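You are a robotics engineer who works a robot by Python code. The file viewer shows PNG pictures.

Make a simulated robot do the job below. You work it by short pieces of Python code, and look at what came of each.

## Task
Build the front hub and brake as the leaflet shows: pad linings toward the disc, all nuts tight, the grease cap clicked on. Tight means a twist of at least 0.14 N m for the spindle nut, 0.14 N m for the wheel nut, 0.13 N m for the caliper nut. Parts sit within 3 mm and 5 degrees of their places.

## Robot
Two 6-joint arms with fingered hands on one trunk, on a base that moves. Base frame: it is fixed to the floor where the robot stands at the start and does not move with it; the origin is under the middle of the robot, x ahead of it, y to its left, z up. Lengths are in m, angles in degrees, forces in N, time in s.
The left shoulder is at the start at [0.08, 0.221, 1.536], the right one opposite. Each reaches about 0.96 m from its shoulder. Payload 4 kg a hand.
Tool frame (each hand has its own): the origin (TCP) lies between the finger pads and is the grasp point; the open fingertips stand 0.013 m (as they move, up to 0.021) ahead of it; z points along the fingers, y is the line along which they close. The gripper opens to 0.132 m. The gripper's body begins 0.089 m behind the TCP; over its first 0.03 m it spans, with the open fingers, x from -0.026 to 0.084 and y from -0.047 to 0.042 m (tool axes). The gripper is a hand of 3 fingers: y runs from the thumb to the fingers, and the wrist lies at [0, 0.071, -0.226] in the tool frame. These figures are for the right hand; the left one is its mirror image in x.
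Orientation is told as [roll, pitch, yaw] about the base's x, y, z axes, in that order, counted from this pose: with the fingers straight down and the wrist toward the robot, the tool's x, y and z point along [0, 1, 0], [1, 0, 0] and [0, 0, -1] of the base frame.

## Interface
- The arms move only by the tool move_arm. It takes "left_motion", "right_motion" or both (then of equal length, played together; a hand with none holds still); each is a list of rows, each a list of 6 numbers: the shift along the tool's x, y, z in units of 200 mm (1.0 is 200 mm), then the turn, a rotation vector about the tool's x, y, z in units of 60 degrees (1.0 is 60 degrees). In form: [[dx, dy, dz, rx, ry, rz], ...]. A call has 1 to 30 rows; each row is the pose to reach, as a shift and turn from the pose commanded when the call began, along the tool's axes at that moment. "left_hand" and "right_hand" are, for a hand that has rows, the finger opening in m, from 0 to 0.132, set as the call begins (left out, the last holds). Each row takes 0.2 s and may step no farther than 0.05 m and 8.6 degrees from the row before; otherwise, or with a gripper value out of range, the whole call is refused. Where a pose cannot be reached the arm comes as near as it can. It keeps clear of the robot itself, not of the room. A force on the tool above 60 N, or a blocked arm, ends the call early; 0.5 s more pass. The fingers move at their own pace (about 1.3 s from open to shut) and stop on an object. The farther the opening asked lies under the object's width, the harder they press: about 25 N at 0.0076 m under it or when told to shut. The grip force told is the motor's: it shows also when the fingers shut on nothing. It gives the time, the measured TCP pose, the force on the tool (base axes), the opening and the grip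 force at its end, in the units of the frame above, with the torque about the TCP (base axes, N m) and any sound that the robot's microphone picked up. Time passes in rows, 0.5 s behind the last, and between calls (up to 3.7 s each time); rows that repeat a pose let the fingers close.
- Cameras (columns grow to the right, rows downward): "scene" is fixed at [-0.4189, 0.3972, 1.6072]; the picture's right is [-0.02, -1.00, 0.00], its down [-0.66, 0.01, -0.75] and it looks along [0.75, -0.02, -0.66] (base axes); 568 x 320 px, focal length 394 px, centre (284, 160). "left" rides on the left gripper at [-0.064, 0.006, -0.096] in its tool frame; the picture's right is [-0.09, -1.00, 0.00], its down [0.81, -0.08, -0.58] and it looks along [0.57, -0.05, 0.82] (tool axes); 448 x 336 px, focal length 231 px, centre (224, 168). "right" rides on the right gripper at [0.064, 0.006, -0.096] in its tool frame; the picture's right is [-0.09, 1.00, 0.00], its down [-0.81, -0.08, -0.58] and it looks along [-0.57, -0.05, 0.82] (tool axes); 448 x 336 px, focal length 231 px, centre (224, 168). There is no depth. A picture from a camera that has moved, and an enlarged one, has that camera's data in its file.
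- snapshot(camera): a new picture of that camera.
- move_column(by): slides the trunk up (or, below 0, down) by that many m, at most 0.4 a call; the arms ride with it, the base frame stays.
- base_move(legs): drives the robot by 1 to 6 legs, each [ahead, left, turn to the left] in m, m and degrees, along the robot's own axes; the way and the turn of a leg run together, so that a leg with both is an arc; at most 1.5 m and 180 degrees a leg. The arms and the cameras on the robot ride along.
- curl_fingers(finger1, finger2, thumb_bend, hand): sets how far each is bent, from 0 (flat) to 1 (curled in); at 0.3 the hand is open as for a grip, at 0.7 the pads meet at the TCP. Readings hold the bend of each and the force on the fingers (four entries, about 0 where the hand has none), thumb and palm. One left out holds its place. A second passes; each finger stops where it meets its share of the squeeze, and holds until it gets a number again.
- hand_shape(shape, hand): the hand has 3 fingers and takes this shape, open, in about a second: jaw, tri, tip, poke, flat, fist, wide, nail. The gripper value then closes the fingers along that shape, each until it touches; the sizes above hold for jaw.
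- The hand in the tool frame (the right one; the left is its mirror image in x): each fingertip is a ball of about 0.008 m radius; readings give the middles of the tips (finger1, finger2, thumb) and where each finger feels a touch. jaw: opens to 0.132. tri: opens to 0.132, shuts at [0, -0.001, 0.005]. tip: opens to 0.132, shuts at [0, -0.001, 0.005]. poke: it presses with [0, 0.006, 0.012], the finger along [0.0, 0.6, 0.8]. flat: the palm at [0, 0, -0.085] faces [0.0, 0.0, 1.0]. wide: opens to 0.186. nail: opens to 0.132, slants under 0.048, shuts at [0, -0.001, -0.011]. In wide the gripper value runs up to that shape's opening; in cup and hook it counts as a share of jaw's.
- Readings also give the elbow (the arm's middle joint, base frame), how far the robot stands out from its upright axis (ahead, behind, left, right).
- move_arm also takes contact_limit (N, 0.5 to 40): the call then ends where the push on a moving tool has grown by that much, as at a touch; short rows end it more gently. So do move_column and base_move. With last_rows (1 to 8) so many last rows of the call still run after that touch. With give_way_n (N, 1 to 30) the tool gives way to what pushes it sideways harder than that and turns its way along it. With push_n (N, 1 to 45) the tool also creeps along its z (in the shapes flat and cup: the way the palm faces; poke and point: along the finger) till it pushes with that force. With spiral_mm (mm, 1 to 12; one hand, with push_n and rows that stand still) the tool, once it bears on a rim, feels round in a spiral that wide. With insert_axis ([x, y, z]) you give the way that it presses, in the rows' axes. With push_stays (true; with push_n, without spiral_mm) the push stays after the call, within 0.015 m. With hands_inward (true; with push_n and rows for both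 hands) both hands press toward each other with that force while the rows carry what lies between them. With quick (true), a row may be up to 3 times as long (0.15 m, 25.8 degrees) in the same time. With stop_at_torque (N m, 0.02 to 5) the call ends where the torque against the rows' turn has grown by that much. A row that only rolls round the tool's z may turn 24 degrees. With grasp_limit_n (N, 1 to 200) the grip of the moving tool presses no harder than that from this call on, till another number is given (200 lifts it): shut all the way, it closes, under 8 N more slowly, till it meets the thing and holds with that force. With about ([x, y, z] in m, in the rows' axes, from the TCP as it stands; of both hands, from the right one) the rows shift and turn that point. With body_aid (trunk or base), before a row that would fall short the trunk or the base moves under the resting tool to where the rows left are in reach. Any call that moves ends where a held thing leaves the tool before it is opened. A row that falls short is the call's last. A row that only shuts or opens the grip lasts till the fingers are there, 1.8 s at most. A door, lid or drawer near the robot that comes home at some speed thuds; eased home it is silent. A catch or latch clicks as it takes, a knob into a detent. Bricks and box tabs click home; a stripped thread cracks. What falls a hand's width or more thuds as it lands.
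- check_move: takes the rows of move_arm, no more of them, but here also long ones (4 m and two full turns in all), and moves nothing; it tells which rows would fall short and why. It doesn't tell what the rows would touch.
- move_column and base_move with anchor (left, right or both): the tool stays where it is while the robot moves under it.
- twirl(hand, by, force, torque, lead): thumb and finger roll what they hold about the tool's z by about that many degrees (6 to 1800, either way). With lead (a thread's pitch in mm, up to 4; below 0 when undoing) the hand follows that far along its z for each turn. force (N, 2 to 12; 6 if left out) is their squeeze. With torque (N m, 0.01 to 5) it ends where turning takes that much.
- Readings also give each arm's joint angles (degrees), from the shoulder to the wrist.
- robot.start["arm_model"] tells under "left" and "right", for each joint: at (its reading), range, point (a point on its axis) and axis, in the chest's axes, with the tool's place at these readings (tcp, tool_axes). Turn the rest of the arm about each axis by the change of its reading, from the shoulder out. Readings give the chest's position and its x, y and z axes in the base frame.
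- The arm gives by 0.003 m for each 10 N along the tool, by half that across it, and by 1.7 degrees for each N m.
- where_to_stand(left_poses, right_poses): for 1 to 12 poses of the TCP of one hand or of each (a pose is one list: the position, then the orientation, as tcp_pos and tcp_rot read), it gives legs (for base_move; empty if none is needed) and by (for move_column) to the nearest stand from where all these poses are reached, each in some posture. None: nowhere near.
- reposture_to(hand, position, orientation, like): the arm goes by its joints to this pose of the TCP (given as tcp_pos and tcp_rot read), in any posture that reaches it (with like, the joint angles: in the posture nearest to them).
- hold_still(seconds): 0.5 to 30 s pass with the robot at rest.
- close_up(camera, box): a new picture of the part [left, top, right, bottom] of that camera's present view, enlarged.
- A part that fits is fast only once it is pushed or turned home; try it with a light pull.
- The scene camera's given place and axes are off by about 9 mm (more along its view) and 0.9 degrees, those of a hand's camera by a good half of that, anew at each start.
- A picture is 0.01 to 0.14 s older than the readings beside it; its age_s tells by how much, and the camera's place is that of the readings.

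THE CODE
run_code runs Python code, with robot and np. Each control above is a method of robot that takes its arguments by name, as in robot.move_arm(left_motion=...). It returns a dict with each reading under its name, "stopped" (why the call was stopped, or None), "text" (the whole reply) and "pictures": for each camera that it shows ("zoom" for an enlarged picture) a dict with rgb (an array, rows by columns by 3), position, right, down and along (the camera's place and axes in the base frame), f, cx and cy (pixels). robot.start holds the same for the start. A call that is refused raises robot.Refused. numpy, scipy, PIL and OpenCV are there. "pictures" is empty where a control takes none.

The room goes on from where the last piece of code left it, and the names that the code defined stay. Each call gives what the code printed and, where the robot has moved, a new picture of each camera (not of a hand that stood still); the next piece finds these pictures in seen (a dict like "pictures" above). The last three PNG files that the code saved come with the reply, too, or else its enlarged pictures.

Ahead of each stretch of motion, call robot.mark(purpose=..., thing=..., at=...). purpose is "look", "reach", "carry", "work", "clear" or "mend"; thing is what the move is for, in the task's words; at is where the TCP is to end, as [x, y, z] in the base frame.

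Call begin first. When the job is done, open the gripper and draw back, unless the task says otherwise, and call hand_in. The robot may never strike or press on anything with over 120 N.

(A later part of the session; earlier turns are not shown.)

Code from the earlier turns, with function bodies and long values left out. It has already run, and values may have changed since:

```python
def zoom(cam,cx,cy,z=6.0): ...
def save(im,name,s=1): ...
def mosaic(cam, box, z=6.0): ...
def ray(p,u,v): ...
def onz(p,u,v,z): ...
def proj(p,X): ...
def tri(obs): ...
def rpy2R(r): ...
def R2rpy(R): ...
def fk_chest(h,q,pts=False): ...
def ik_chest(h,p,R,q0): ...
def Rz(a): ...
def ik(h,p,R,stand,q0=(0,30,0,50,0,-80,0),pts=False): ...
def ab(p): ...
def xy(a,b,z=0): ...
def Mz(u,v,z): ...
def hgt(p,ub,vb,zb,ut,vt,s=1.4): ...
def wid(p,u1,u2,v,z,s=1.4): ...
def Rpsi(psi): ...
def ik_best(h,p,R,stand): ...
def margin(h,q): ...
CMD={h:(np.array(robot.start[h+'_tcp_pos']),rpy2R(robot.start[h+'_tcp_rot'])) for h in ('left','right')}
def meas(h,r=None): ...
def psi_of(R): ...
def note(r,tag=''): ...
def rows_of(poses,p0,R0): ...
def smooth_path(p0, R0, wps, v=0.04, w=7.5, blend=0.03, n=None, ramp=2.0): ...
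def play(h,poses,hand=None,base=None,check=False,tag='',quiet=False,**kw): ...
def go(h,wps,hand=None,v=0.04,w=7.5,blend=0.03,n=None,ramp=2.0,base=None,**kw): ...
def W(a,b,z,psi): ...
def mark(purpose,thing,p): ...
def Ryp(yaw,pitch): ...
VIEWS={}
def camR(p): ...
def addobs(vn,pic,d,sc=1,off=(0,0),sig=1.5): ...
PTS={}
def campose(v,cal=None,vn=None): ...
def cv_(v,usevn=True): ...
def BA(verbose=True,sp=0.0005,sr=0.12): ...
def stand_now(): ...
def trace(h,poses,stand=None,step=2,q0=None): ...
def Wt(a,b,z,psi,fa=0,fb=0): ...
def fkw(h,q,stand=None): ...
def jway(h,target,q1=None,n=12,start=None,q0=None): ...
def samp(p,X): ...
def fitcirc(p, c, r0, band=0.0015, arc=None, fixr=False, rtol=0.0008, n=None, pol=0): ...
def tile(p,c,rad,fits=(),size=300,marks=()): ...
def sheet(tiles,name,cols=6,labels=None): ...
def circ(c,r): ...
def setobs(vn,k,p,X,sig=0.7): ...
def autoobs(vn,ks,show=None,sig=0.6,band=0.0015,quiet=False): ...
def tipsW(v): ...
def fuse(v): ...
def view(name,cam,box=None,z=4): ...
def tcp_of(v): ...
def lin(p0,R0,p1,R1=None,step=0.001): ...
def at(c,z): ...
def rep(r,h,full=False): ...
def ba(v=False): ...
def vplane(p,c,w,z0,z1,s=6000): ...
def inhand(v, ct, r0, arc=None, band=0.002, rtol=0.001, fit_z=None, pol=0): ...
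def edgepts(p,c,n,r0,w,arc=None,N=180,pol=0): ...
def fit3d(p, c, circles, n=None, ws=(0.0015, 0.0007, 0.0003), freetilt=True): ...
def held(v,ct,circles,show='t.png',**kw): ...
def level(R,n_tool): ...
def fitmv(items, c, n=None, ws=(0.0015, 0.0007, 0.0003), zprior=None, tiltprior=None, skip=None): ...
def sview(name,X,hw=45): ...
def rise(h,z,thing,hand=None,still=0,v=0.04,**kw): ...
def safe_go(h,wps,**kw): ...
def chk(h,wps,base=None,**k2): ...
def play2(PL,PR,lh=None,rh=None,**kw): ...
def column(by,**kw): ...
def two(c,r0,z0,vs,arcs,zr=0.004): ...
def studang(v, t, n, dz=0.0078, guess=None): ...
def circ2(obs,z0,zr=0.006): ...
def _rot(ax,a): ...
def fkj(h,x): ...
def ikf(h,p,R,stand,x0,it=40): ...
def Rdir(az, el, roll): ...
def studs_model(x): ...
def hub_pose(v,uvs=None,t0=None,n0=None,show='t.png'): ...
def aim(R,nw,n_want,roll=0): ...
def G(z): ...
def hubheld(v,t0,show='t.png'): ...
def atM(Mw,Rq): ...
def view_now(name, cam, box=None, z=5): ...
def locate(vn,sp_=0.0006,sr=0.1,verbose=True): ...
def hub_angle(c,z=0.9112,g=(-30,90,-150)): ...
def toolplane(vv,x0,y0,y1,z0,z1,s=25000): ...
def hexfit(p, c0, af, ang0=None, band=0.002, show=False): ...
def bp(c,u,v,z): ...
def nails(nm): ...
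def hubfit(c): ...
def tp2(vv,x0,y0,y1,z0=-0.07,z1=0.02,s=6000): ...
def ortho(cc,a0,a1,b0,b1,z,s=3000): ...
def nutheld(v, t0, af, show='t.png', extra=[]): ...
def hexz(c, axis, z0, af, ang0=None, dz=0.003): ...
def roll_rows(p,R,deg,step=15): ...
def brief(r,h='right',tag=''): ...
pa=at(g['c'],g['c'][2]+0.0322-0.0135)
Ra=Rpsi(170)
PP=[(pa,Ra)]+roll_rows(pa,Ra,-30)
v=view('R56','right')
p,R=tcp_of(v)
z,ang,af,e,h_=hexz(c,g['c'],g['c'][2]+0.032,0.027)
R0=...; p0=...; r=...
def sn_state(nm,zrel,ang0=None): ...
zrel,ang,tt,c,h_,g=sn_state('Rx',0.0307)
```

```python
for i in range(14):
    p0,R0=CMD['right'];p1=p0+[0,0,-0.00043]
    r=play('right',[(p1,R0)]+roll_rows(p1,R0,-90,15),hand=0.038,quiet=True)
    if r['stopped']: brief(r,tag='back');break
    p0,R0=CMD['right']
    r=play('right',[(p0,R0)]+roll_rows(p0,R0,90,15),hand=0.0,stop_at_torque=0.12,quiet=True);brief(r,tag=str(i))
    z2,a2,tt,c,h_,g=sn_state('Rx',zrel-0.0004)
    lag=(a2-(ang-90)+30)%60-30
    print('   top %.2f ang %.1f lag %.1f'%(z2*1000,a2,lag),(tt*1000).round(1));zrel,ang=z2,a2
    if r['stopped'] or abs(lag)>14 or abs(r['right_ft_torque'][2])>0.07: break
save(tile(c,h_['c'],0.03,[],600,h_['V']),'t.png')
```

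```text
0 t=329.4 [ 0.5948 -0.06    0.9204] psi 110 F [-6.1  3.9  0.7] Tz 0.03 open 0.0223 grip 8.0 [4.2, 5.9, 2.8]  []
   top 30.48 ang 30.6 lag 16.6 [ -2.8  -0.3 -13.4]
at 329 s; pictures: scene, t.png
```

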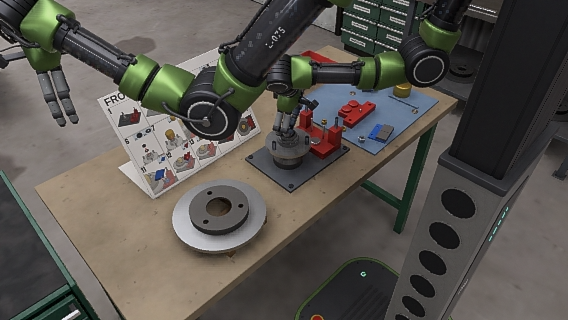

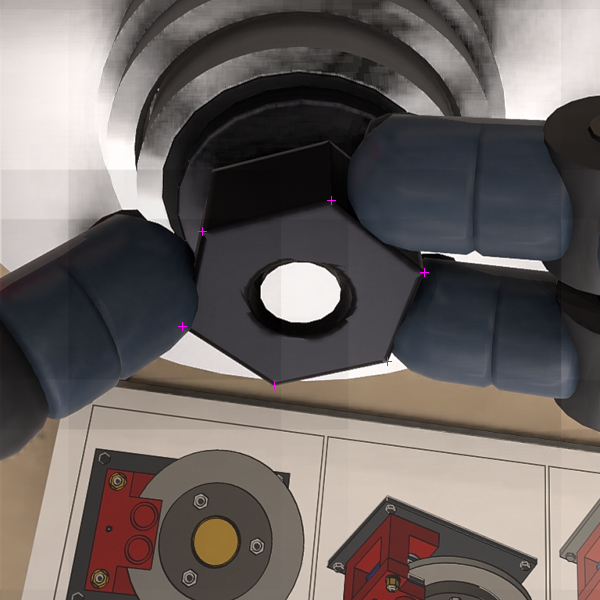

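```python
for i in range(13):
    p0,R0=CMD['right'];p1=p0+[0,0,-0.00043]+at(R0@np.array([tt[0],tt[1]-0.0005,0]),0)*0.25
    r=play('right',[(p1,R0)]+roll_rows(p1,R0,-90,15),hand=0.038,quiet=True)
    if r['stopped']: brief(r,tag='back');break
    p0,R0=CMD['right']
    r=play('right',[(p0,R0)]*2+roll_rows(p0,R0,90,15),hand=0.0,stop_at_torque=0.12,quiet=True);brief(r,tag=str(i))
    z2,a2,tt,c,h_,g=sn_state('Rx',zrel-0.0004)
    lag=(a2-(ang-90)+30)%60-30
    print('   top %.2f ang %.1f lag %.1f'%(z2*1000,a2,lag),(tt*1000).round(1));zrel,ang=z2,a2
    if r['stopped'] or abs(lag)>20 or abs(r['right_ft_torque'][2])>0.07: break
save(tile(c,h_['c'],0.03,[],600,h_['V']),'t.png')
```

```text
0 t=336.2 [ 0.5966 -0.0595  0.9204] psi 109 F [ 2.7  2.7 -0.2] Tz 0.02 open 0.0224 grip 8.4 [3.9, 4.3, 6.1]  []
   top 29.89 ang 3.5 lag 3.0 [  0.    0.3 -13.2]
1 t=341.9 [ 0.5956 -0.0607  0.9196] psi 110 F [-1.9 -1.4  0.1] Tz 0.02 open 0.0204 grip 8.1 [3.7, 3.8, 7.2]  []
   top 29.63 ang 35.1 lag 1.5 [ -1.2   0.6 -13.3]
2 t=348.0 [ 0.5971 -0.0596  0.9192] psi 110 F [ 0.6 -0.5  0.1] Tz 0.02 open 0.0214 grip 7.9 [4.2, 3.1, 7.2]  []
   top 29.06 ang 6.8 lag 1.8 [  0.5   0.8 -12.9]
3 t=353.6 [ 0.596  -0.0621  0.9175] psi 110 F [-2.2 -2.3 -0.6] Tz 0.04 open 0.0212 grip 8.1 [3.8, 3.6, 7.0]  []
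   top 28.70 ang 37.4 lag 0.6 [ -1.1   0.8 -14.5]
4 t=360.4 [ 0.5965 -0.0603  0.9177] psi 110 F [-0.8 -3.3 -0.4] Tz -0.02 open 0.0212 grip 8.1 [2.6, 1.8, 6.5]  []
   top 28.13 ang 8.6 lag 1.2 [  0.2   0.7 -12.9]
5 t=367.3 [ 0.5951 -0.0607  0.9174] psi 110 F [-1.9 -1.4 -0.1] Tz 0.03 open 0.0207 grip 8.0 [4.1, 3.2, 7.4]  []
   top 27.83 ang 38.7 lag 0.1 [ -1.1   0.4 -13.5]
6 t=373.2 [ 0.5974 -0.0608  0.9175] psi 110 F [ 1.  -2.4 -0.7] Tz 0.06 open 0.0216 grip 8.0 [4.0, 3.3, 8.7]  []
   top 27.22 ang 9.4 lag 0.7 [  0.3   1.6 -13.2]
7 t=379.2 [ 0.5956 -0.0607  0.9171] psi 110 F [-1.5 -0.7  0.1] Tz 0.04 open 0.022 grip 8.1 [4.0, 3.1, 6.5]  []
   top 26.90 ang 39.8 lag 0.4 [ -0.4   0.8 -13. ]
8 t=385.3 [ 0.5984 -0.0605  0.9163] psi 110 F [ 0.1 -2.7 -1. ] Tz 0.02 open 0.0216 grip 8.2 [3.8, 2.9, 7.9]  []
   top 26.39 ang 9.6 lag -0.2 [  0.9   1.  -12.9]
9 t=391.0 [ 0.5949 -0.0613  0.9173] psi 110 F [-1.6 -1.7  0.6] Tz 0.04 open 0.0218 grip 8.2 [3.9, 3.2, 6.7]  []
   top 26.10 ang 40.3 lag 0.7 [ -1.3   0.1 -13.3]
10 t=397.1 [ 0.5949 -0.0619  0.9151] psi 140 F [-0.4 -2.3  1.6] Tz -0.02 open 0.0219 grip 7.4 [1.4, 5.0, 6.5] stopped in row 7 (right hand): the torque grew by the amount asked; the commanded pose is now the measured one []
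   top 26.15 ang 16.3 lag 6.0 [ -2.5   0.4 -14.1]
at 397 s; pictures: scene, right, t.png
```

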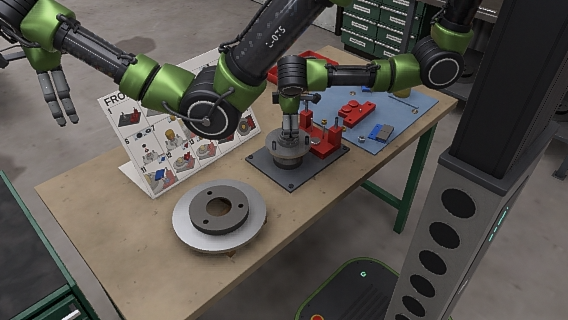

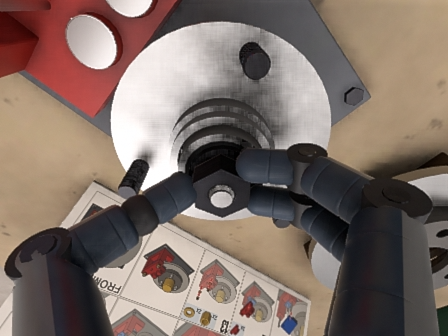

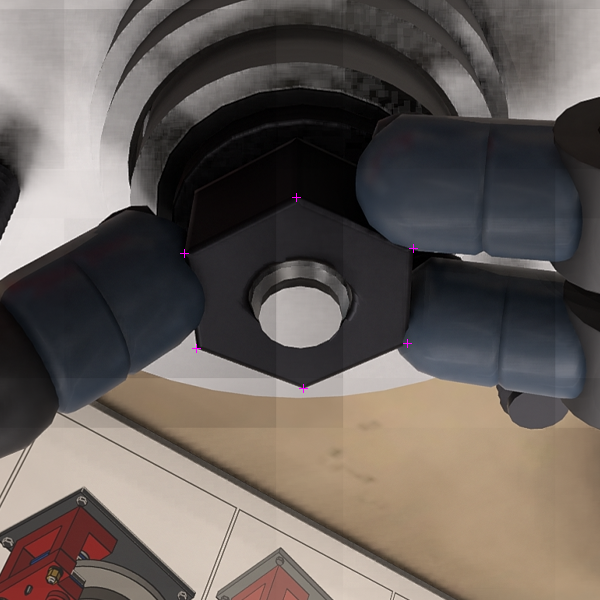

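```python
p0,R0=CMD['right'];p1=p0+at(R0@np.array([-0.0015,0,0]),0)
r=play('right',[(p1,R0)]*2,hand=0.0,grasp_limit_n=18);
r=play('right',roll_rows(p1,R0,28,1.4),stop_at_torque=0.2)
z2,a2,tt,c,h_,g=sn_state('Rx',zrel);print('   top %.2f ang %.1f'%(z2*1000,a2),(tt*1000).round(1))
save(tile(c,h_['c'],0.03,[],600,h_['V']),'t.png')
```

```text
t=397.6 right ab [ 0.595  -0.0619  0.9149] psi 140.5 tilt [-0.22  0.05] F [-3.6 -3.3  1. ] T [ 0.029 -0.028  0.02 ] open 0.0217 grip 18.1
   tips [[0.0129, 0.0157, -0.0121], [-0.0128, 0.0194, -0.0101], [-0.0001, -0.0191, -0.0129]] ff [6.0, 10.1, 0.0, 0.0, 14.9, 0.0] q [-49.3, 2.6, 0.0, 90.4, -39.8, -91.4, -92.9]
   >> right_touch: [[0.0064, 0.0109, -0.0058], [-0.0107, 0.014, -0.0102], [0.0005, -0.0132, -0.0136]]
t=398.9 right ab [ 0.5946 -0.062   0.9148] psi 137.9 tilt [-0.43  0.12] F [-1.  -1.4  1.7] T [0.062 0.065 0.11 ] open 0.0211 grip 17.9
   tips [[0.0129, 0.0157, -0.0121], [-0.0128, 0.0194, -0.0101], [-0.0001, -0.0191, -0.0129]] ff [7.7, 10.6, 0.1, 0.1, 16.5, 0.0] q [-49.2, 3.1, 0.0, 89.8, -39.7, -93.2, -90.9]
   >> right_touch: [[0.0071, 0.0108, -0.0057], [-0.0103, 0.0144, -0.0105], [-0.0004, -0.0127, -0.0129]]
   >> stopped in row 4 (right hand): the torque grew by the amount asked; the commanded pose is now the measured one
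   top 26.04 ang 15.0 [ -2.7   0.4 -14.2]
at 399 s; pictures: scene, t.png
```

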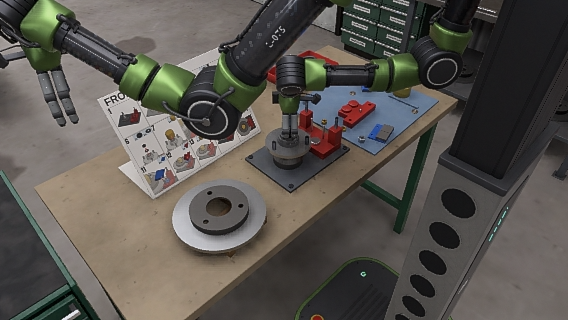

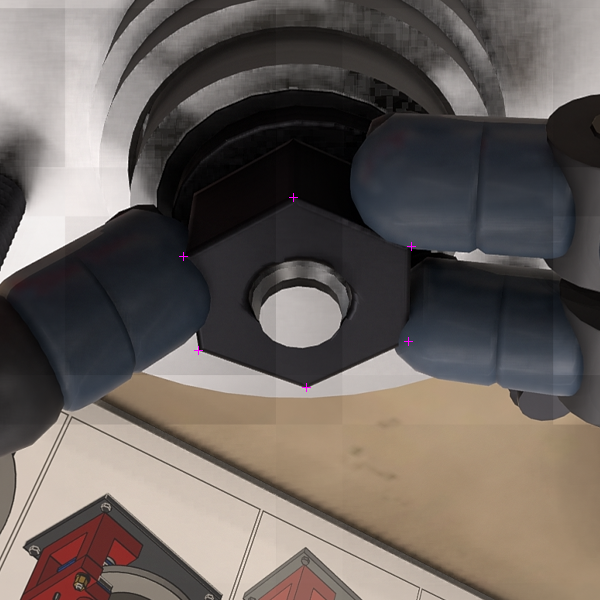

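```python
p0,R0=CMD['right']
P=roll_rows(p0,R0,1.8,0.6);r=play('right',P+[P[-1]]*3)
z2,a2,tt,c,h_,g=sn_state('Rx',zrel);print('   top %.2f ang %.1f'%(z2*1000,a2),(tt*1000).round(1))
Q=hub_angle(c)
save(tile(c,h_['c'],0.03,[],600,h_['V']),'t.png')
```

```text
t=400.2 right ab [ 0.5944 -0.0621  0.9148] psi 135.9 tilt [-0.78  0.06] F [-1.4 -2.7  1. ] T [-0.001  0.057  0.24 ] open 0.0209 grip 18.0
   tips [[0.0129, 0.0157, -0.0121], [-0.0128, 0.0194, -0.0101], [-0.0001, -0.0191, -0.0129]] ff [9.3, 12.4, 0.0, 0.1, 16.3, 0.0] q [-49.1, 3.5, 0.0, 89.4, -39.5, -94.5, -89.5]
   >> right_touch: [[0.0067, 0.0112, -0.0059], [-0.0109, 0.0149, -0.0107], [-0.0004, -0.0133, -0.0128]]
   top 26.09 ang 14.6 [ -2.9   0.4 -14.3]
studs [(np.float64(-29.65), np.float64(0.44)), (np.float64(89.97), np.float64(0.44)), (np.float64(-151.54), np.float64(0.7))] centre [  1.18   0.06 -21.93]
at 400 s; pictures: scene, t.png
```

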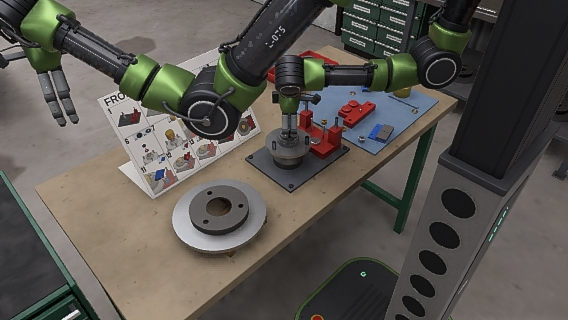

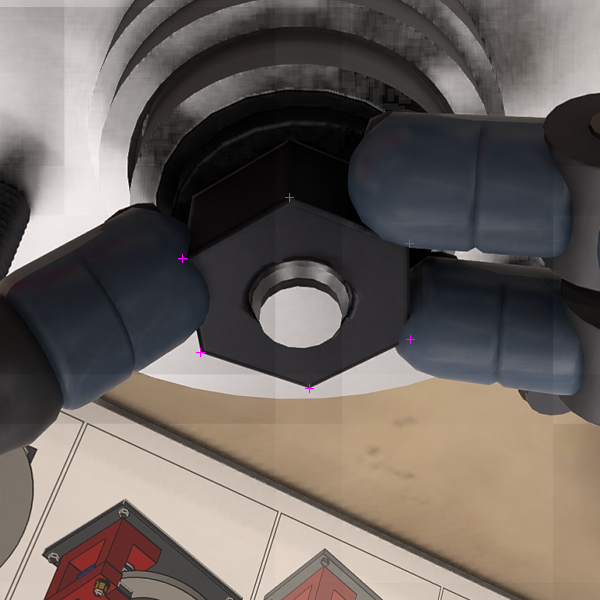

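```python
p0,R0=CMD['right'];B=ab(PTS['cap'])
mark('clear','spindle nut',at(p0,0.957))
r=play('right',[(p0,R0)]*2+[(at(p0,0.920),R0),(at(p0,0.934),R0)],hand=0.042,quiet=True);brief(r)
p0,R0=CMD['right']
wps=[(at(p0,0.958),Rpsi(134)),W(0.605,-0.25,0.957,112),W(0.59,-0.50,0.93,82),W(B[0],B[1],0.895,70),W(B[0],B[1],0.882,70)]
mark('reach','grease cap',xy(B[0],B[1],0.841))
r=safe_go('right',wps,v=0.04,blend=0.025)
r=note(robot.hand_shape(shape='jaw',hand='right'));brief(r)
v=view('R57','right');c=cv_(v);p,R=tcp_of(v)
save(tile(c,PTS['cap']-[0,0,0.01],0.045,[circ(PTS['cap'],0.0315),circ(at(PTS['cap'],0.807),0.0315)],900),'t.png')
```

```text
t=402.4 [ 0.5944 -0.0608  0.9325] psi 136 F [ 0.4  0.2 -0.7] Tz 0.02 open 0.0415 grip 0.1 [0.0, 0.1, 0.0]  []
t=406.5 right ab [ 0.5596 -0.6296  0.8817] psi 69.5 tilt [0.2  0.25] F [0.1 0.6 0.1] T [0.014 0.015 0.01 ] open 0.0415 grip 0.1
   tips [[0.0119, 0.0288, -0.0114], [-0.0117, 0.0285, -0.0108], [0.0003, -0.0299, -0.0115]] ff [0.0, 0.0, 0.1, 0.0, 0.0, 0.0] q [39.2, 1.5, 0.0, 86.1, -38.3, -76.0, -103.1]
 t=407.4 [ 0.5596 -0.6295  0.8815] psi 70 F [0.4 0.3 0. ] Tz 0.01 open 0.1299 grip 0.0 [0.1, 0.1, 0.0]  []
at 407 s; pictures: scene, right, t.png
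```

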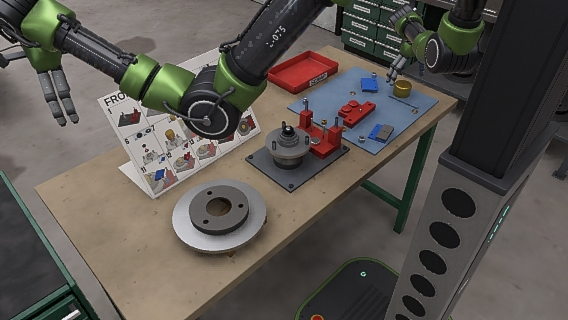

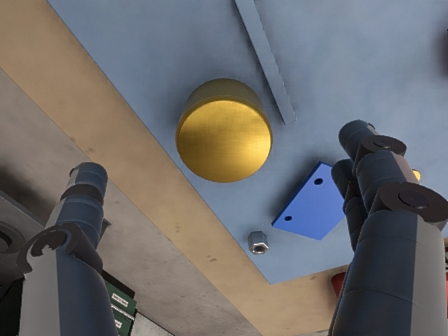

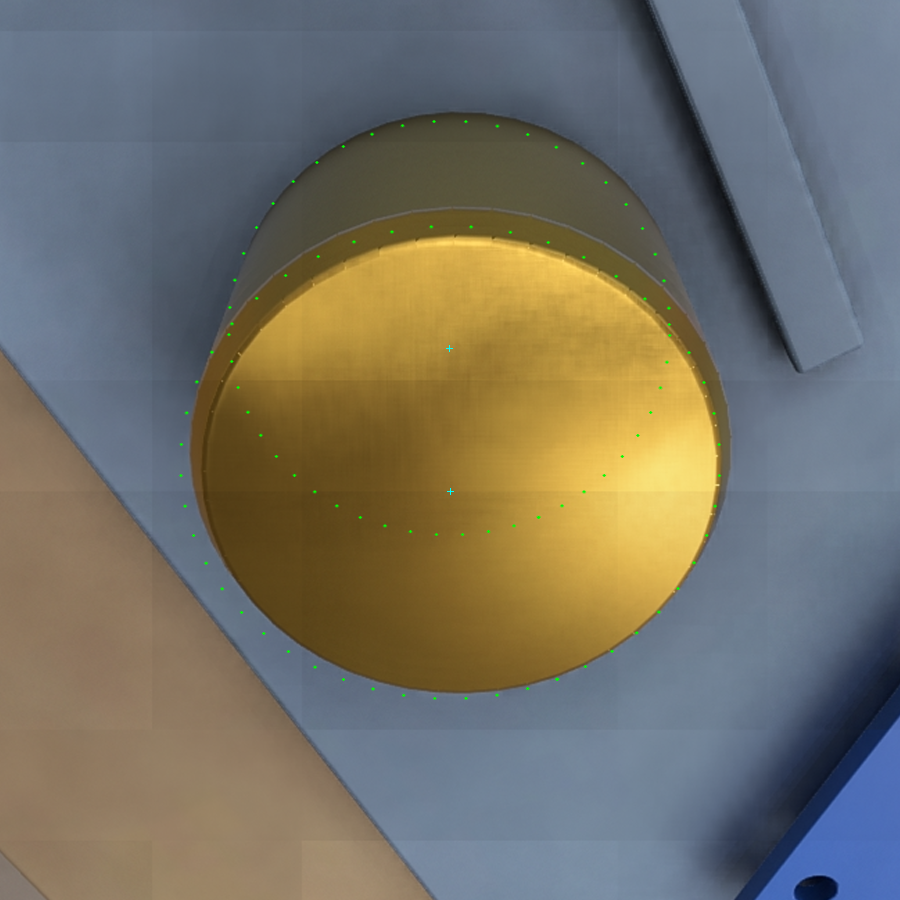

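```python
fb=fitcirc(c,at(PTS['cap'],0.807)+xy(0.0004,0.001),0.032,0.002,arc=(160,65),rtol=0.001);print('bottom',ab(fb['c']),fb['r'],fb['frac'],fb['rms'])
for z in (0.843,0.845,0.847):
    fs=fitcirc(c,at(fb['c'],z),0.032,0.001,arc=(160,85),rtol=0.001);print('shoulder',ab(fs['c']),round(fs['r'],5),round(fs['frac'],2),round(fs['rms'],2))
for z in (0.847,0.849,0.851):
    ft=fitcirc(c,at(fb['c'],z),0.0298,0.001,arc=(340,70),rtol=0.001);print('top',ab(ft['c']),round(ft['r'],5),round(ft['frac'],2),round(ft['rms'],2))
print(ab(p))
save(tile(c,PTS['cap']-[0,0,0.01],0.045,[fb,fs,ft],900),'t.png')
```

```text
bottom [ 0.5631 -0.6285  0.807 ] 0.03208506418308909 1.0 0.3723843756413941
shoulder [ 0.5642 -0.629   0.843 ] 0.03241 1.0 0.27
shoulder [ 0.5632 -0.6285  0.845 ] 0.03193 1.0 0.27
shoulder [ 0.5622 -0.6281  0.847 ] 0.03146 1.0 0.27
top [ 0.5644 -0.6292  0.847 ] 0.03016 0.99 0.52
top [ 0.5633 -0.6287  0.849 ] 0.02969 1.0 0.52
top [ 0.5623 -0.6282  0.851 ] 0.02926 1.0 0.52
[ 0.5596 -0.6296  0.8818]
at 407 s; pictures: t.png
```

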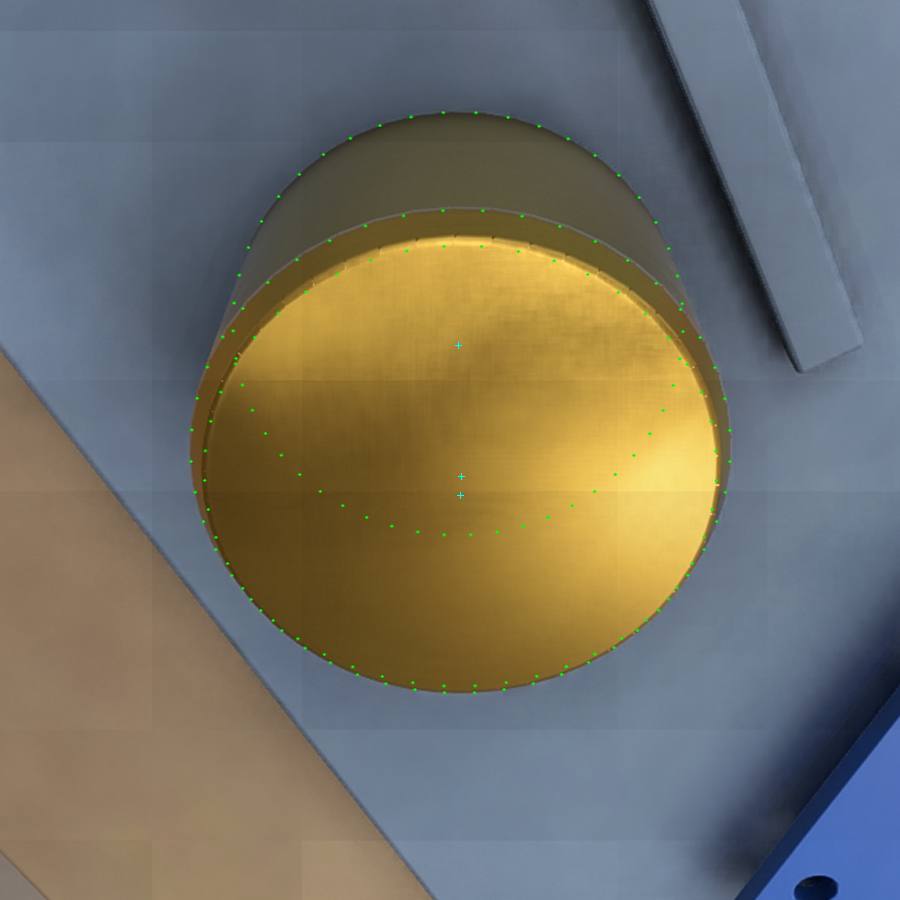

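```python
CMD['right']=tcp_of(v);p0,R0=CMD['right'];Rg=Rpsi(70);CC=fb['c']
pg=at(CC-Rg[:,1]*0.001,0.8405)
r=play('right',smooth_path(p0,R0,[(at(pg,0.868),Rg),(pg,Rg)],v=0.012,blend=0.008,ramp=1.5),hand=0.082,quiet=True);brief(r)
r=play('right',[(pg,Rg)]*2,hand=0.0,grasp_limit_n=16)
v=view('R58','right');c=cv_(v);p,R=tcp_of(v)
def capheld(v,t0,show='t.png'):
    p,R=tcp_of(v);m=psi_of(R)+90
    return held(v,t0,[(0.03195,-0.004,(m,60)),(0.0297,0,(m+180,65)),(0.03205,-0.042,(m,55))],ws=(0.002,0.001,0.0004),show=show)
t,n,f=capheld(v,R.T@(at(CC,0.849)-p))
```

```text
t=409.1 [ 0.5613 -0.6284  0.8399] psi 70 F [-0.2  0.4  0.6] Tz -0.02 open 0.082 grip 0.0 [0.0, 0.0, 0.0]  []
t=411.5 right ab [ 0.5617 -0.6281  0.8397] psi 70.1 tilt [-0.13 -0.06] F [ 0.5 -0.2  0. ] T [-0.028 -0.015 -0.02 ] open 0.0563 grip 15.7
   tips [[0.0123, 0.0349, 0.005], [-0.0122, 0.0353, 0.0056], [0.0004, -0.0374, 0.0035]] ff [7.7, 8.2, 0.0, 0.1, 15.6, 0.0] q [38.4, 3.2, 0.0, 76.9, -40.5, -70.7, -97.8]
   >> right_touch: [[0.0099, 0.0297, 0.0041], [-0.0108, 0.0305, 0.0045], [-0.0007, -0.0317, 0.0042]]
in hand mm [ -0.04   0.13 -10.31] tilt deg [0.1 0.8] inliers 0.95
at 411 s; pictures: scene, right, t.png
```

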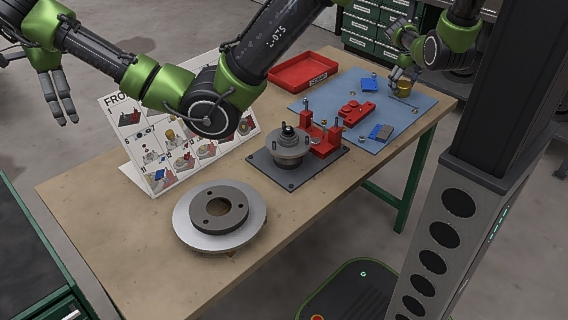

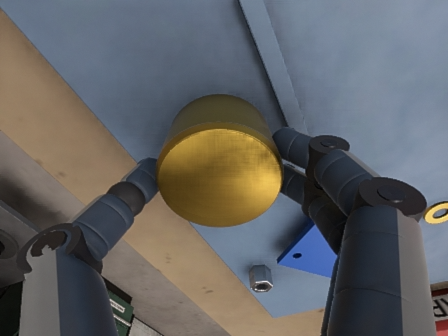

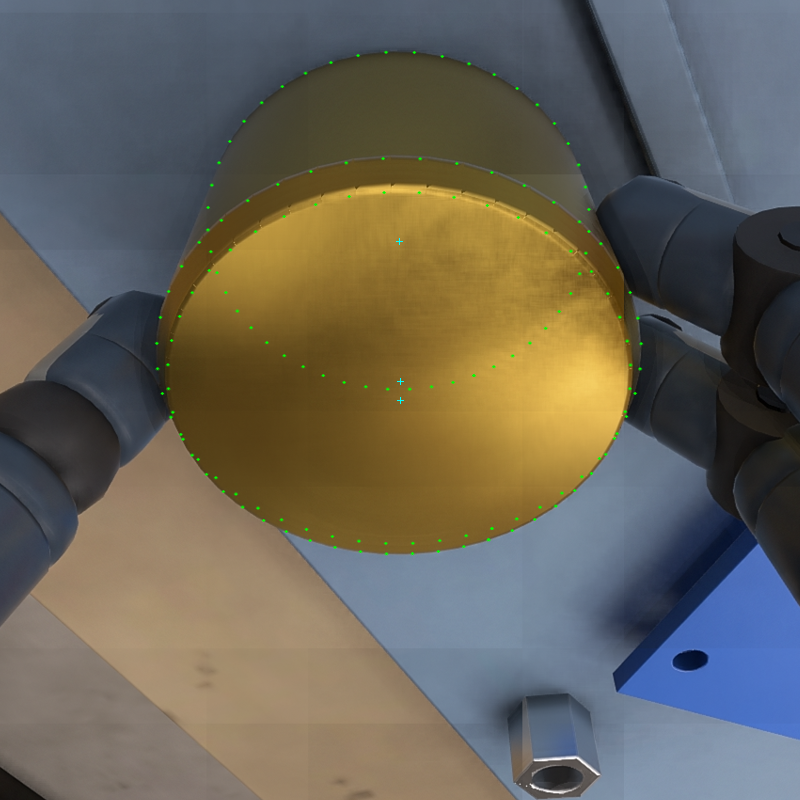

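```python
CMD['right']=tcp_of(v);p0,R0=CMD['right'];tC=t.copy();nC=n.copy()
Rp=Rpsi(165);ph=at(PTS['sp']-Rp@tC,0.947)
mark('carry','grease cap',at(ph,0.927))
wps=[(at(p0,0.885),Rpsi(71)),W(0.595,-0.50,0.95,86),W(0.60,-0.25,0.984,125),(at(ph,0.984),Rp),(ph,Rp)]
r=safe_go('right',wps,v=0.035,blend=0.018,ramp=2.5)
v=view('R59','right');c=cv_(v);p,R=tcp_of(v)
t,n,f=capheld(v,tC)
def hubfit2(c,m):
    g=fit3d(c,at(PTS['sp'],0.883),[(0.06836,0,(m,80)),(0.0321,0.012,(m,60)),(0.0321,0.0,(m,60))],ws=(0.003,0.001,0.0004));print('hub',ab(g['c']),ab(g['n']),round(g['inl'],2));return g
g=hubfit2(c,255);cb=f['c']-f['n']*0.042;print('cap bottom',ab(cb),ab(f['n']))
save(tile(c,at(g['c'],0.92),0.06,f['fits']+g['fits'],900),'t.png')
```

```text
t=416.3 right ab [ 0.5984 -0.0602  0.9483] psi 164.7 tilt [ 0.09 -0.44] F [-1.1  0.4 -0.5] T [-0.     0.014 -0.02 ] open 0.0563 grip 16.3
   tips [[0.0123, 0.0349, 0.005], [-0.0122, 0.0353, 0.0056], [0.0004, -0.0374, 0.0035]] ff [7.4, 8.5, 0.1, 0.0, 15.6, 0.0] q [-48.5, -1.4, 0.0, 100.1, -36.0, -80.5, -116.1]
   >> right_touch: [[0.0098, 0.029, 0.0052], [-0.0108, 0.0303, 0.0046], [-0.0006, -0.0323, 0.0044]]
in hand mm [ -0.47   0.11 -10.41] tilt deg [-0.    0.67] inliers 0.89
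hub [ 0.596  -0.0609  0.8935] [-0.0906 -0.2012  0.9754] 0.82
cap bottom [ 0.5988 -0.0592  0.9163] [-0.0125  0.0094  0.9999]
at 416 s; pictures: scene, right, t.png
```

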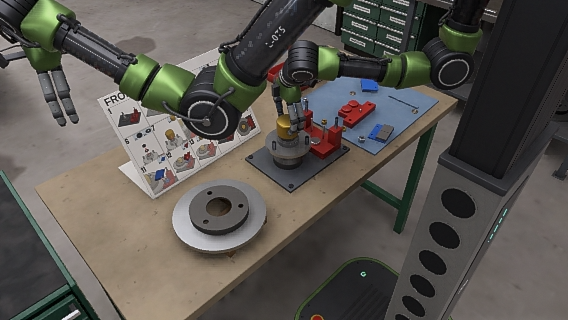

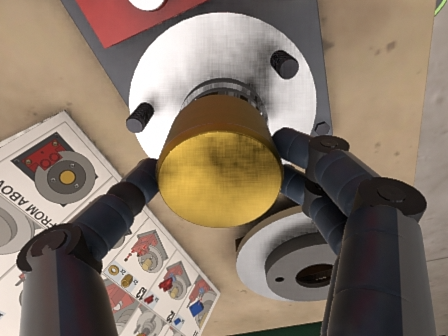

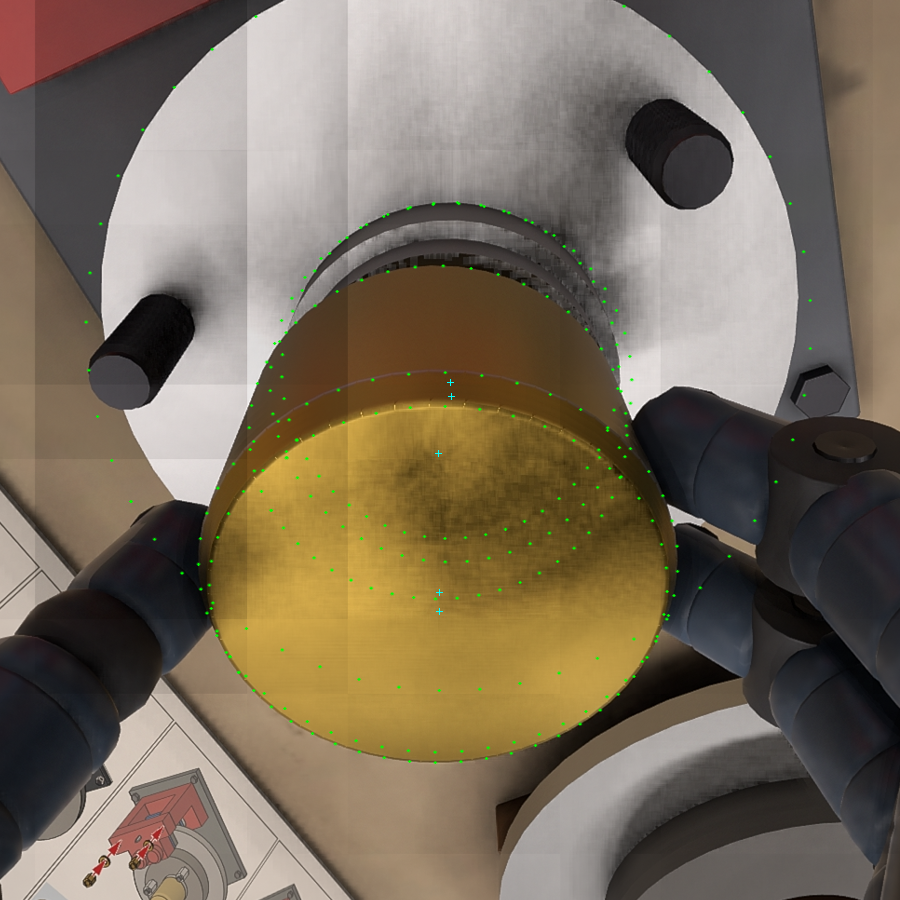

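```python
def hubfit2(c,m,half=108):
    g=fit3d(c,at(PTS['sp'],0.883),[(0.06836,0,(m,half))],ws=(0.003,0.001,0.0004),freetilt=False);print('hub',ab(g['c']),round(g['inl'],2));return g
g=hubfit2(c,255)
for a in (-30,-150):
    X=at(g['c'],g['c'][2]+0.0282)+0.056*xy(np.cos(np.radians(a)),np.sin(np.radians(a)));fq=fitcirc(c,X,0.005,0.003,rtol=0.0003);d=ab(fq['c']-g['c']);print(np.degrees(np.arctan2(d[1],d[0])),np.hypot(*d[:2]),fq['frac'])
print('cap bottom - hub',(ab(cb-g['c'])*1000).round(1))
save(tile(c,at(g['c'],0.90),0.062,f['fits'][2:]+g['fits']+[circ(g['c'],0.0321),circ(g['c']+[0,0,0.012],0.0321)],900),'t.png')
```

```text
hub [ 0.5968 -0.0595  0.8836] 1.0
-30.857728482774743 0.056277322453113655 0.95
-150.801365256298 0.05636468864425642 0.9
cap bottom - hub [ 2.1  0.4 32.7]
at 416 s; pictures: t.png
```

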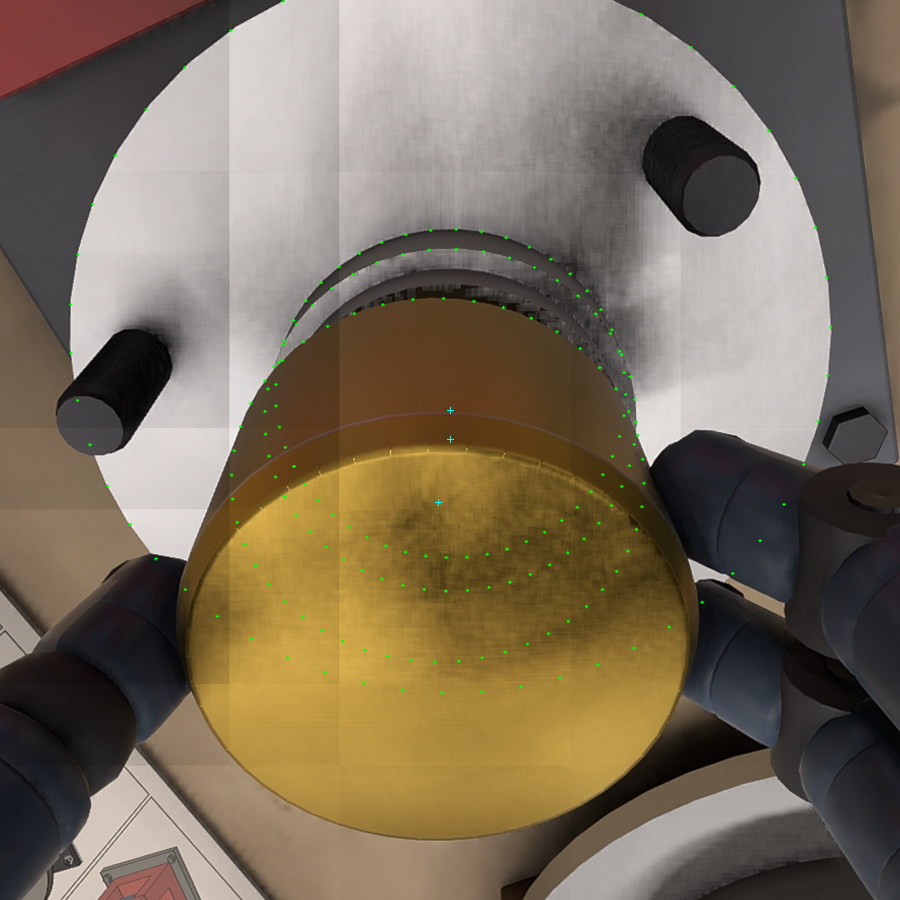

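```python
CMD['right']=tcp_of(v);p0,R0=CMD['right'];R1=level(R0,n);tB=t-n*0.042
p1=g['c']+[0,0,0.0218]-R1@tB
r=play('right',smooth_path(p0,R0,[(at(p1,p0[2]-0.004),R1),(p1,R1)],n=5,ramp=1,blend=0.003),contact_limit=3,quiet=True);brief(r)
v=view('R60','right');c=cv_(v);p,R=tcp_of(v)
t,n,f=capheld(v,t);g=hubfit2(c,255);cb=f['c']-f['n']*0.042;print('cap bottom - hub',(ab(cb-g['c'])*1000).round(1),ab(f['n'])*57.3)
save(tile(c,at(g['c'],0.90),0.04,f['fits'][2:]+g['fits']+[circ(g['c'],0.0321),circ(g['c']+[0,0,0.012],0.0321)],800),'t.png')
```

```text
t=417.8 [ 0.5973 -0.0592  0.9366] psi 165 F [-0.   0.6  0. ] Tz -0.02 open 0.0563 grip 16.1 [7.4, 8.5, 15.6]  []
in hand mm [ -0.47   0.03 -10.39] tilt deg [0.02 0.59] inliers 0.86
hub [ 0.5968 -0.0591  0.8831] 1.0
cap bottom - hub [ 0.4 -0.  21.8] [ 0.0593 -0.16   57.2997]
at 418 s; pictures: scene, right, t.png
```

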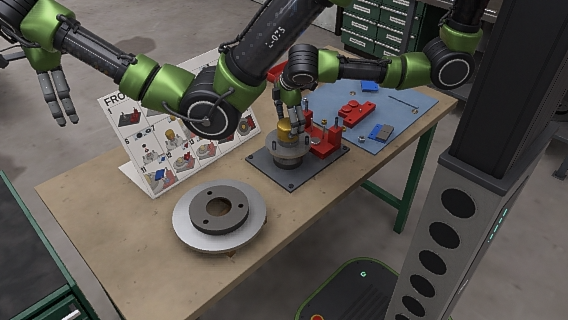

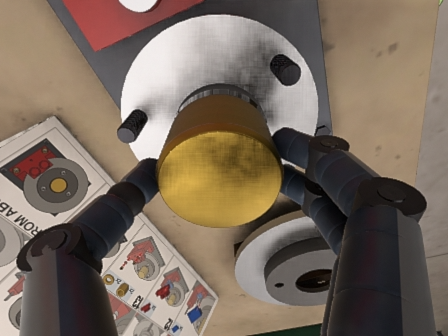

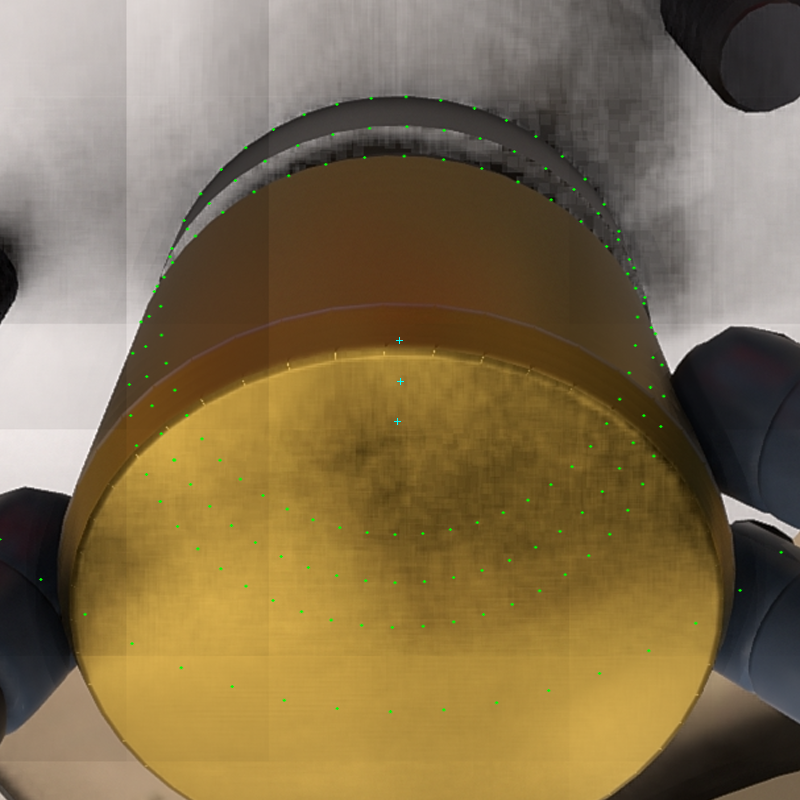

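```python
p0,R0=CMD['right'];p1=p0+xy(-0.0003,0,-0.001)
mark('work','grease cap',at(p0,0.9268))
r=play('right',[(p1,R0)]+lin(p1,R0,p1+[0,0,-0.016],step=0.001),contact_limit=15,grasp_limit_n=200)
v=view_now('R61','right');c=cv_(v);p,R=tcp_of(v)
t,n,f=capheld(v,t);g=hubfit2(c,255);cb=f['c']-f['n']*0.042;print('cap bottom - hub',(ab(cb-g['c'])*1000).round(1),ab(f['n'])*57.3)
save(tile(c,at(g['c'],0.90),0.04,f['fits'][2:]+g['fits']+[circ(g['c'],0.0321),circ(g['c']+[0,0,0.012],0.0321)],800),'t.png')
```

```text
t=421.8 right ab [ 0.5948 -0.0599  0.9284] psi 164.6 tilt [-0.67  0.19] F [-0.5 -1.3  2.1] T [-0.042 -0.029  0.   ] open 0.0554 grip 25.1
   tips [[0.0121, 0.0342, 0.0046], [-0.0122, 0.0353, 0.0056], [0.001, -0.0378, 0.004]] ff [13.5, 13.3, 0.0, 0.0, 25.2, 0.0] q [-48.1, -1.6, 0.0, 97.3, -35.4, -77.9, -114.5]
   >> right_touch: [[0.0106, 0.0299, 0.0045], [-0.0116, 0.0297, 0.0052], [-0.0003, -0.0315, 0.004]]
   >> heard: snap
   >> stopped in row 17 (right hand): the force on the tool changed by as much as was asked; the commanded pose now lies on the row's line, as far along as the tool got
in hand mm [ -0.52  -0.52 -10.73] tilt deg [-0.1   0.38] inliers 0.63
hub [ 0.5975 -0.0595  0.8852] 1.0
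cap bottom - hub [-0.2 -0.4 13.1] [ 0.2947  0.0204 57.2992]
at 422 s; pictures: scene, right, t.png
```

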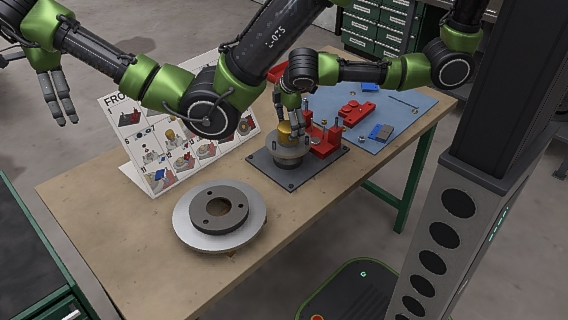

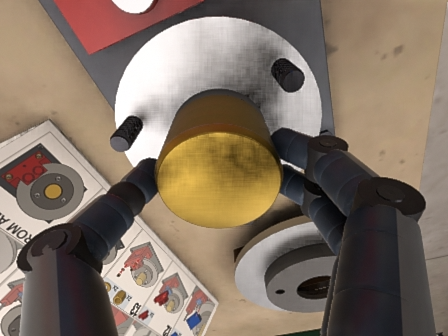

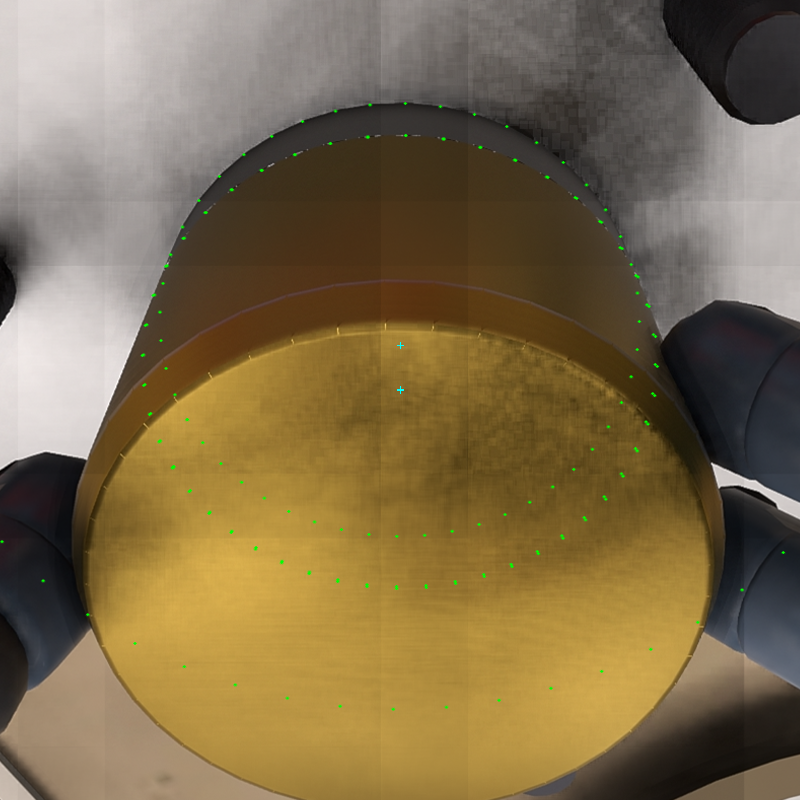

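```python
p0,R0=CMD['right']
r=play('right',lin(p0,R0,p0+[0,0,0.004],step=0.0007),contact_limit=6)
v=view_now('R62','right');c=cv_(v);p,R=tcp_of(v)
t,n,f=capheld(v,t);g=hubfit2(c,255);cb=f['c']-f['n']*0.042;print('cap bottom - hub',(ab(cb-g['c'])*1000).round(1),ab(f['n'])*57.3)
s=sview('Sx',at(PTS['sp'],0.91),16);save(s,'t.png',4)
```

```text
t=423.7 right ab [ 0.5948 -0.0599  0.9287] psi 164.8 tilt [-0.65  0.28] F [-1.2 -0.7 -2.3] T [-0.005 -0.064 -0.03 ] open 0.0554 grip 25.4
   tips [[0.0121, 0.0342, 0.0046], [-0.0122, 0.0353, 0.0056], [0.001, -0.0378, 0.004]] ff [12.8, 12.9, 0.0, 0.0, 23.9, 0.1] q [-48.2, -1.7, 0.0, 97.4, -35.5, -77.9, -114.5]
   >> right_touch: [[0.0098, 0.0293, 0.0049], [-0.011, 0.03, 0.0048], [-0.0008, -0.0317, 0.0042]]
   >> stopped in row 6 (right hand): the force on the tool changed by as much as was asked; the commanded pose now lies on the row's line, as far along as the tool got
in hand mm [ -0.57  -0.65 -10.33] tilt deg [-0.15  0.34] inliers 0.65
hub [ 0.5975 -0.0596  0.8851] 0.99
cap bottom - hub [-0.2 -0.4 13.1] [ 0.2794  0.034  57.2993]
at 424 s; pictures: scene, t.png
```

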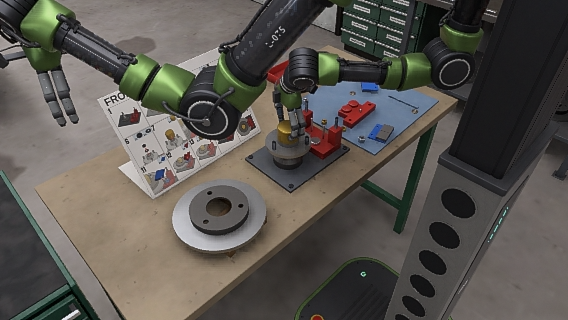

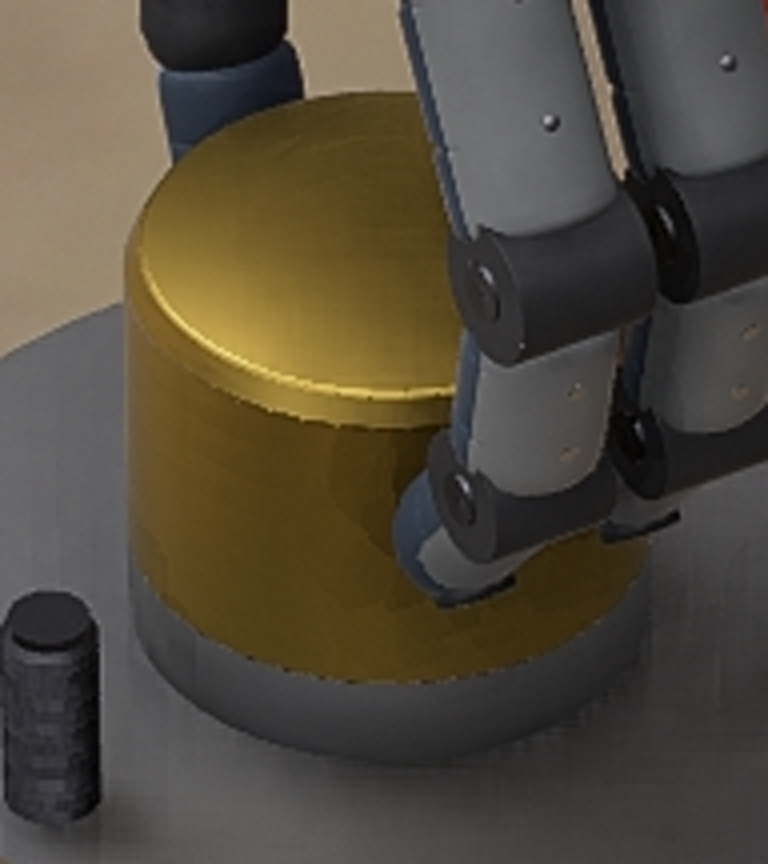

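```python
def bestviews(X,cam='right',n=4,rad=0.05):
    cand=[]
    for nm,vv in VIEWS.items():
        if vv['cam']!=cam or nm in ('Rx','Rv','Sx'): continue
        cc=cv_(vv);d=X-np.array(cc['position'])
        if d@cc['along']<0.05: continue
        H_,W_=cc['rgb'].shape[:2];ok=True
        for e in ((1,0),(-1,0),(0,1),(0,-1),(0,0)):
            uv=proj(cc,X+xy(*e)*rad)
            if not(2<uv[0]<W_-2 and 2<uv[1]<H_-2) or cc['rgb'][int(uv[1]),int(uv[0])].sum()==0: ok=False
        if ok: cand.append((round(np.linalg.norm(d)**2/max(-d[2],1e-3),2),nm))
    return sorted(cand)[:n]
XA=xy(0.473,-0.37,0.815);bv=bestviews(XA,rad=0.035);print(bv,bestviews(XA,'left',rad=0.035))
st=stand_now()
for dz in (0,0.052):
    s2=(st[0],st[1],st[2],st[3]+dz)
    for nm,(a,b,z,psi) in dict(pickneg=(0.463,-0.373,0.822,-75.7),hovneg=(0.463,-0.373,0.86,-75.7),pickpos=(0.463,-0.373,0.822,104.3),pl180=(0.596,-0.158,0.858,180),hov180=(0.596,-0.158,0.96,180),pl0=(0.596,-0.158,0.858,0),hov0=(0.596,-0.158,0.905,0)).items():
        q,e=ik_best('right',*W(a,b,z,psi),s2);print(dz,nm,round(e,1),round(margin('right',q)),q.round(0))
ims=[ortho(cv_(VIEWS[nm]),0.41,0.54,-0.44,-0.28,0.8124,4000) for _,nm in bv[:2]]+[ortho(cv_(VIEWS['S1']),0.41,0.54,-0.44,-0.28,0.8124,4000)]
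save(np.hstack(ims),'t.png')
```

```text
[] [(np.float64(1.05), 'L1'), (np.float64(1.36), 'L13'), (np.float64(2.28), 'L2'), (np.float64(2.57), 'L14')]
0 pickneg 0.0 10 [  31.  -19.    0.   95.   28. -105.   45.]
0 hovneg 0.0 5 [  31.  -21.    0.  103.   29. -110.   48.]
0 pickpos 0.0 37 [ -5. -29.   0. 101. -42. -71. -85.]
0 pl180 0.0 36 [ -33.  -12.    0.   95.  -27.  -51. -136.]
0 hov180 0.0 28 [ -33.  -13.    0.  113.  -22.  -67. -144.]
0 pl0 14.4 0 [ -23.    6.    0.   75.   16. -115.   26.]
0 hov0 42.3 0 [ -24.    1.    0.   88.   17. -115.   30.]
0.052 pickneg 0.0 18 [ 31. -16.   0.  82.  27. -97.  40.]
0.052 hovneg 0.0 12 [  31.  -18.    0.   92.   27. -103.   43.]
0.052 pickpos 0.0 41 [ -5. -25.   0.  89. -45. -65. -79.]
0.052 pl180 0.0 42 [ -33.  -10.    0.   84.  -30.  -44. -130.]
0.052 hov180 0.0 32 [ -33.  -13.    0.  105.  -24.  -59. -140.]
0.052 pl0 0.0 6 [ -23.   11.    0.   61.   15. -109.   23.]
0.052 hov0 11.1 0 [ -23.    7.    0.   74.   16. -115.   26.]
at 424 s; pictures: t.png
```

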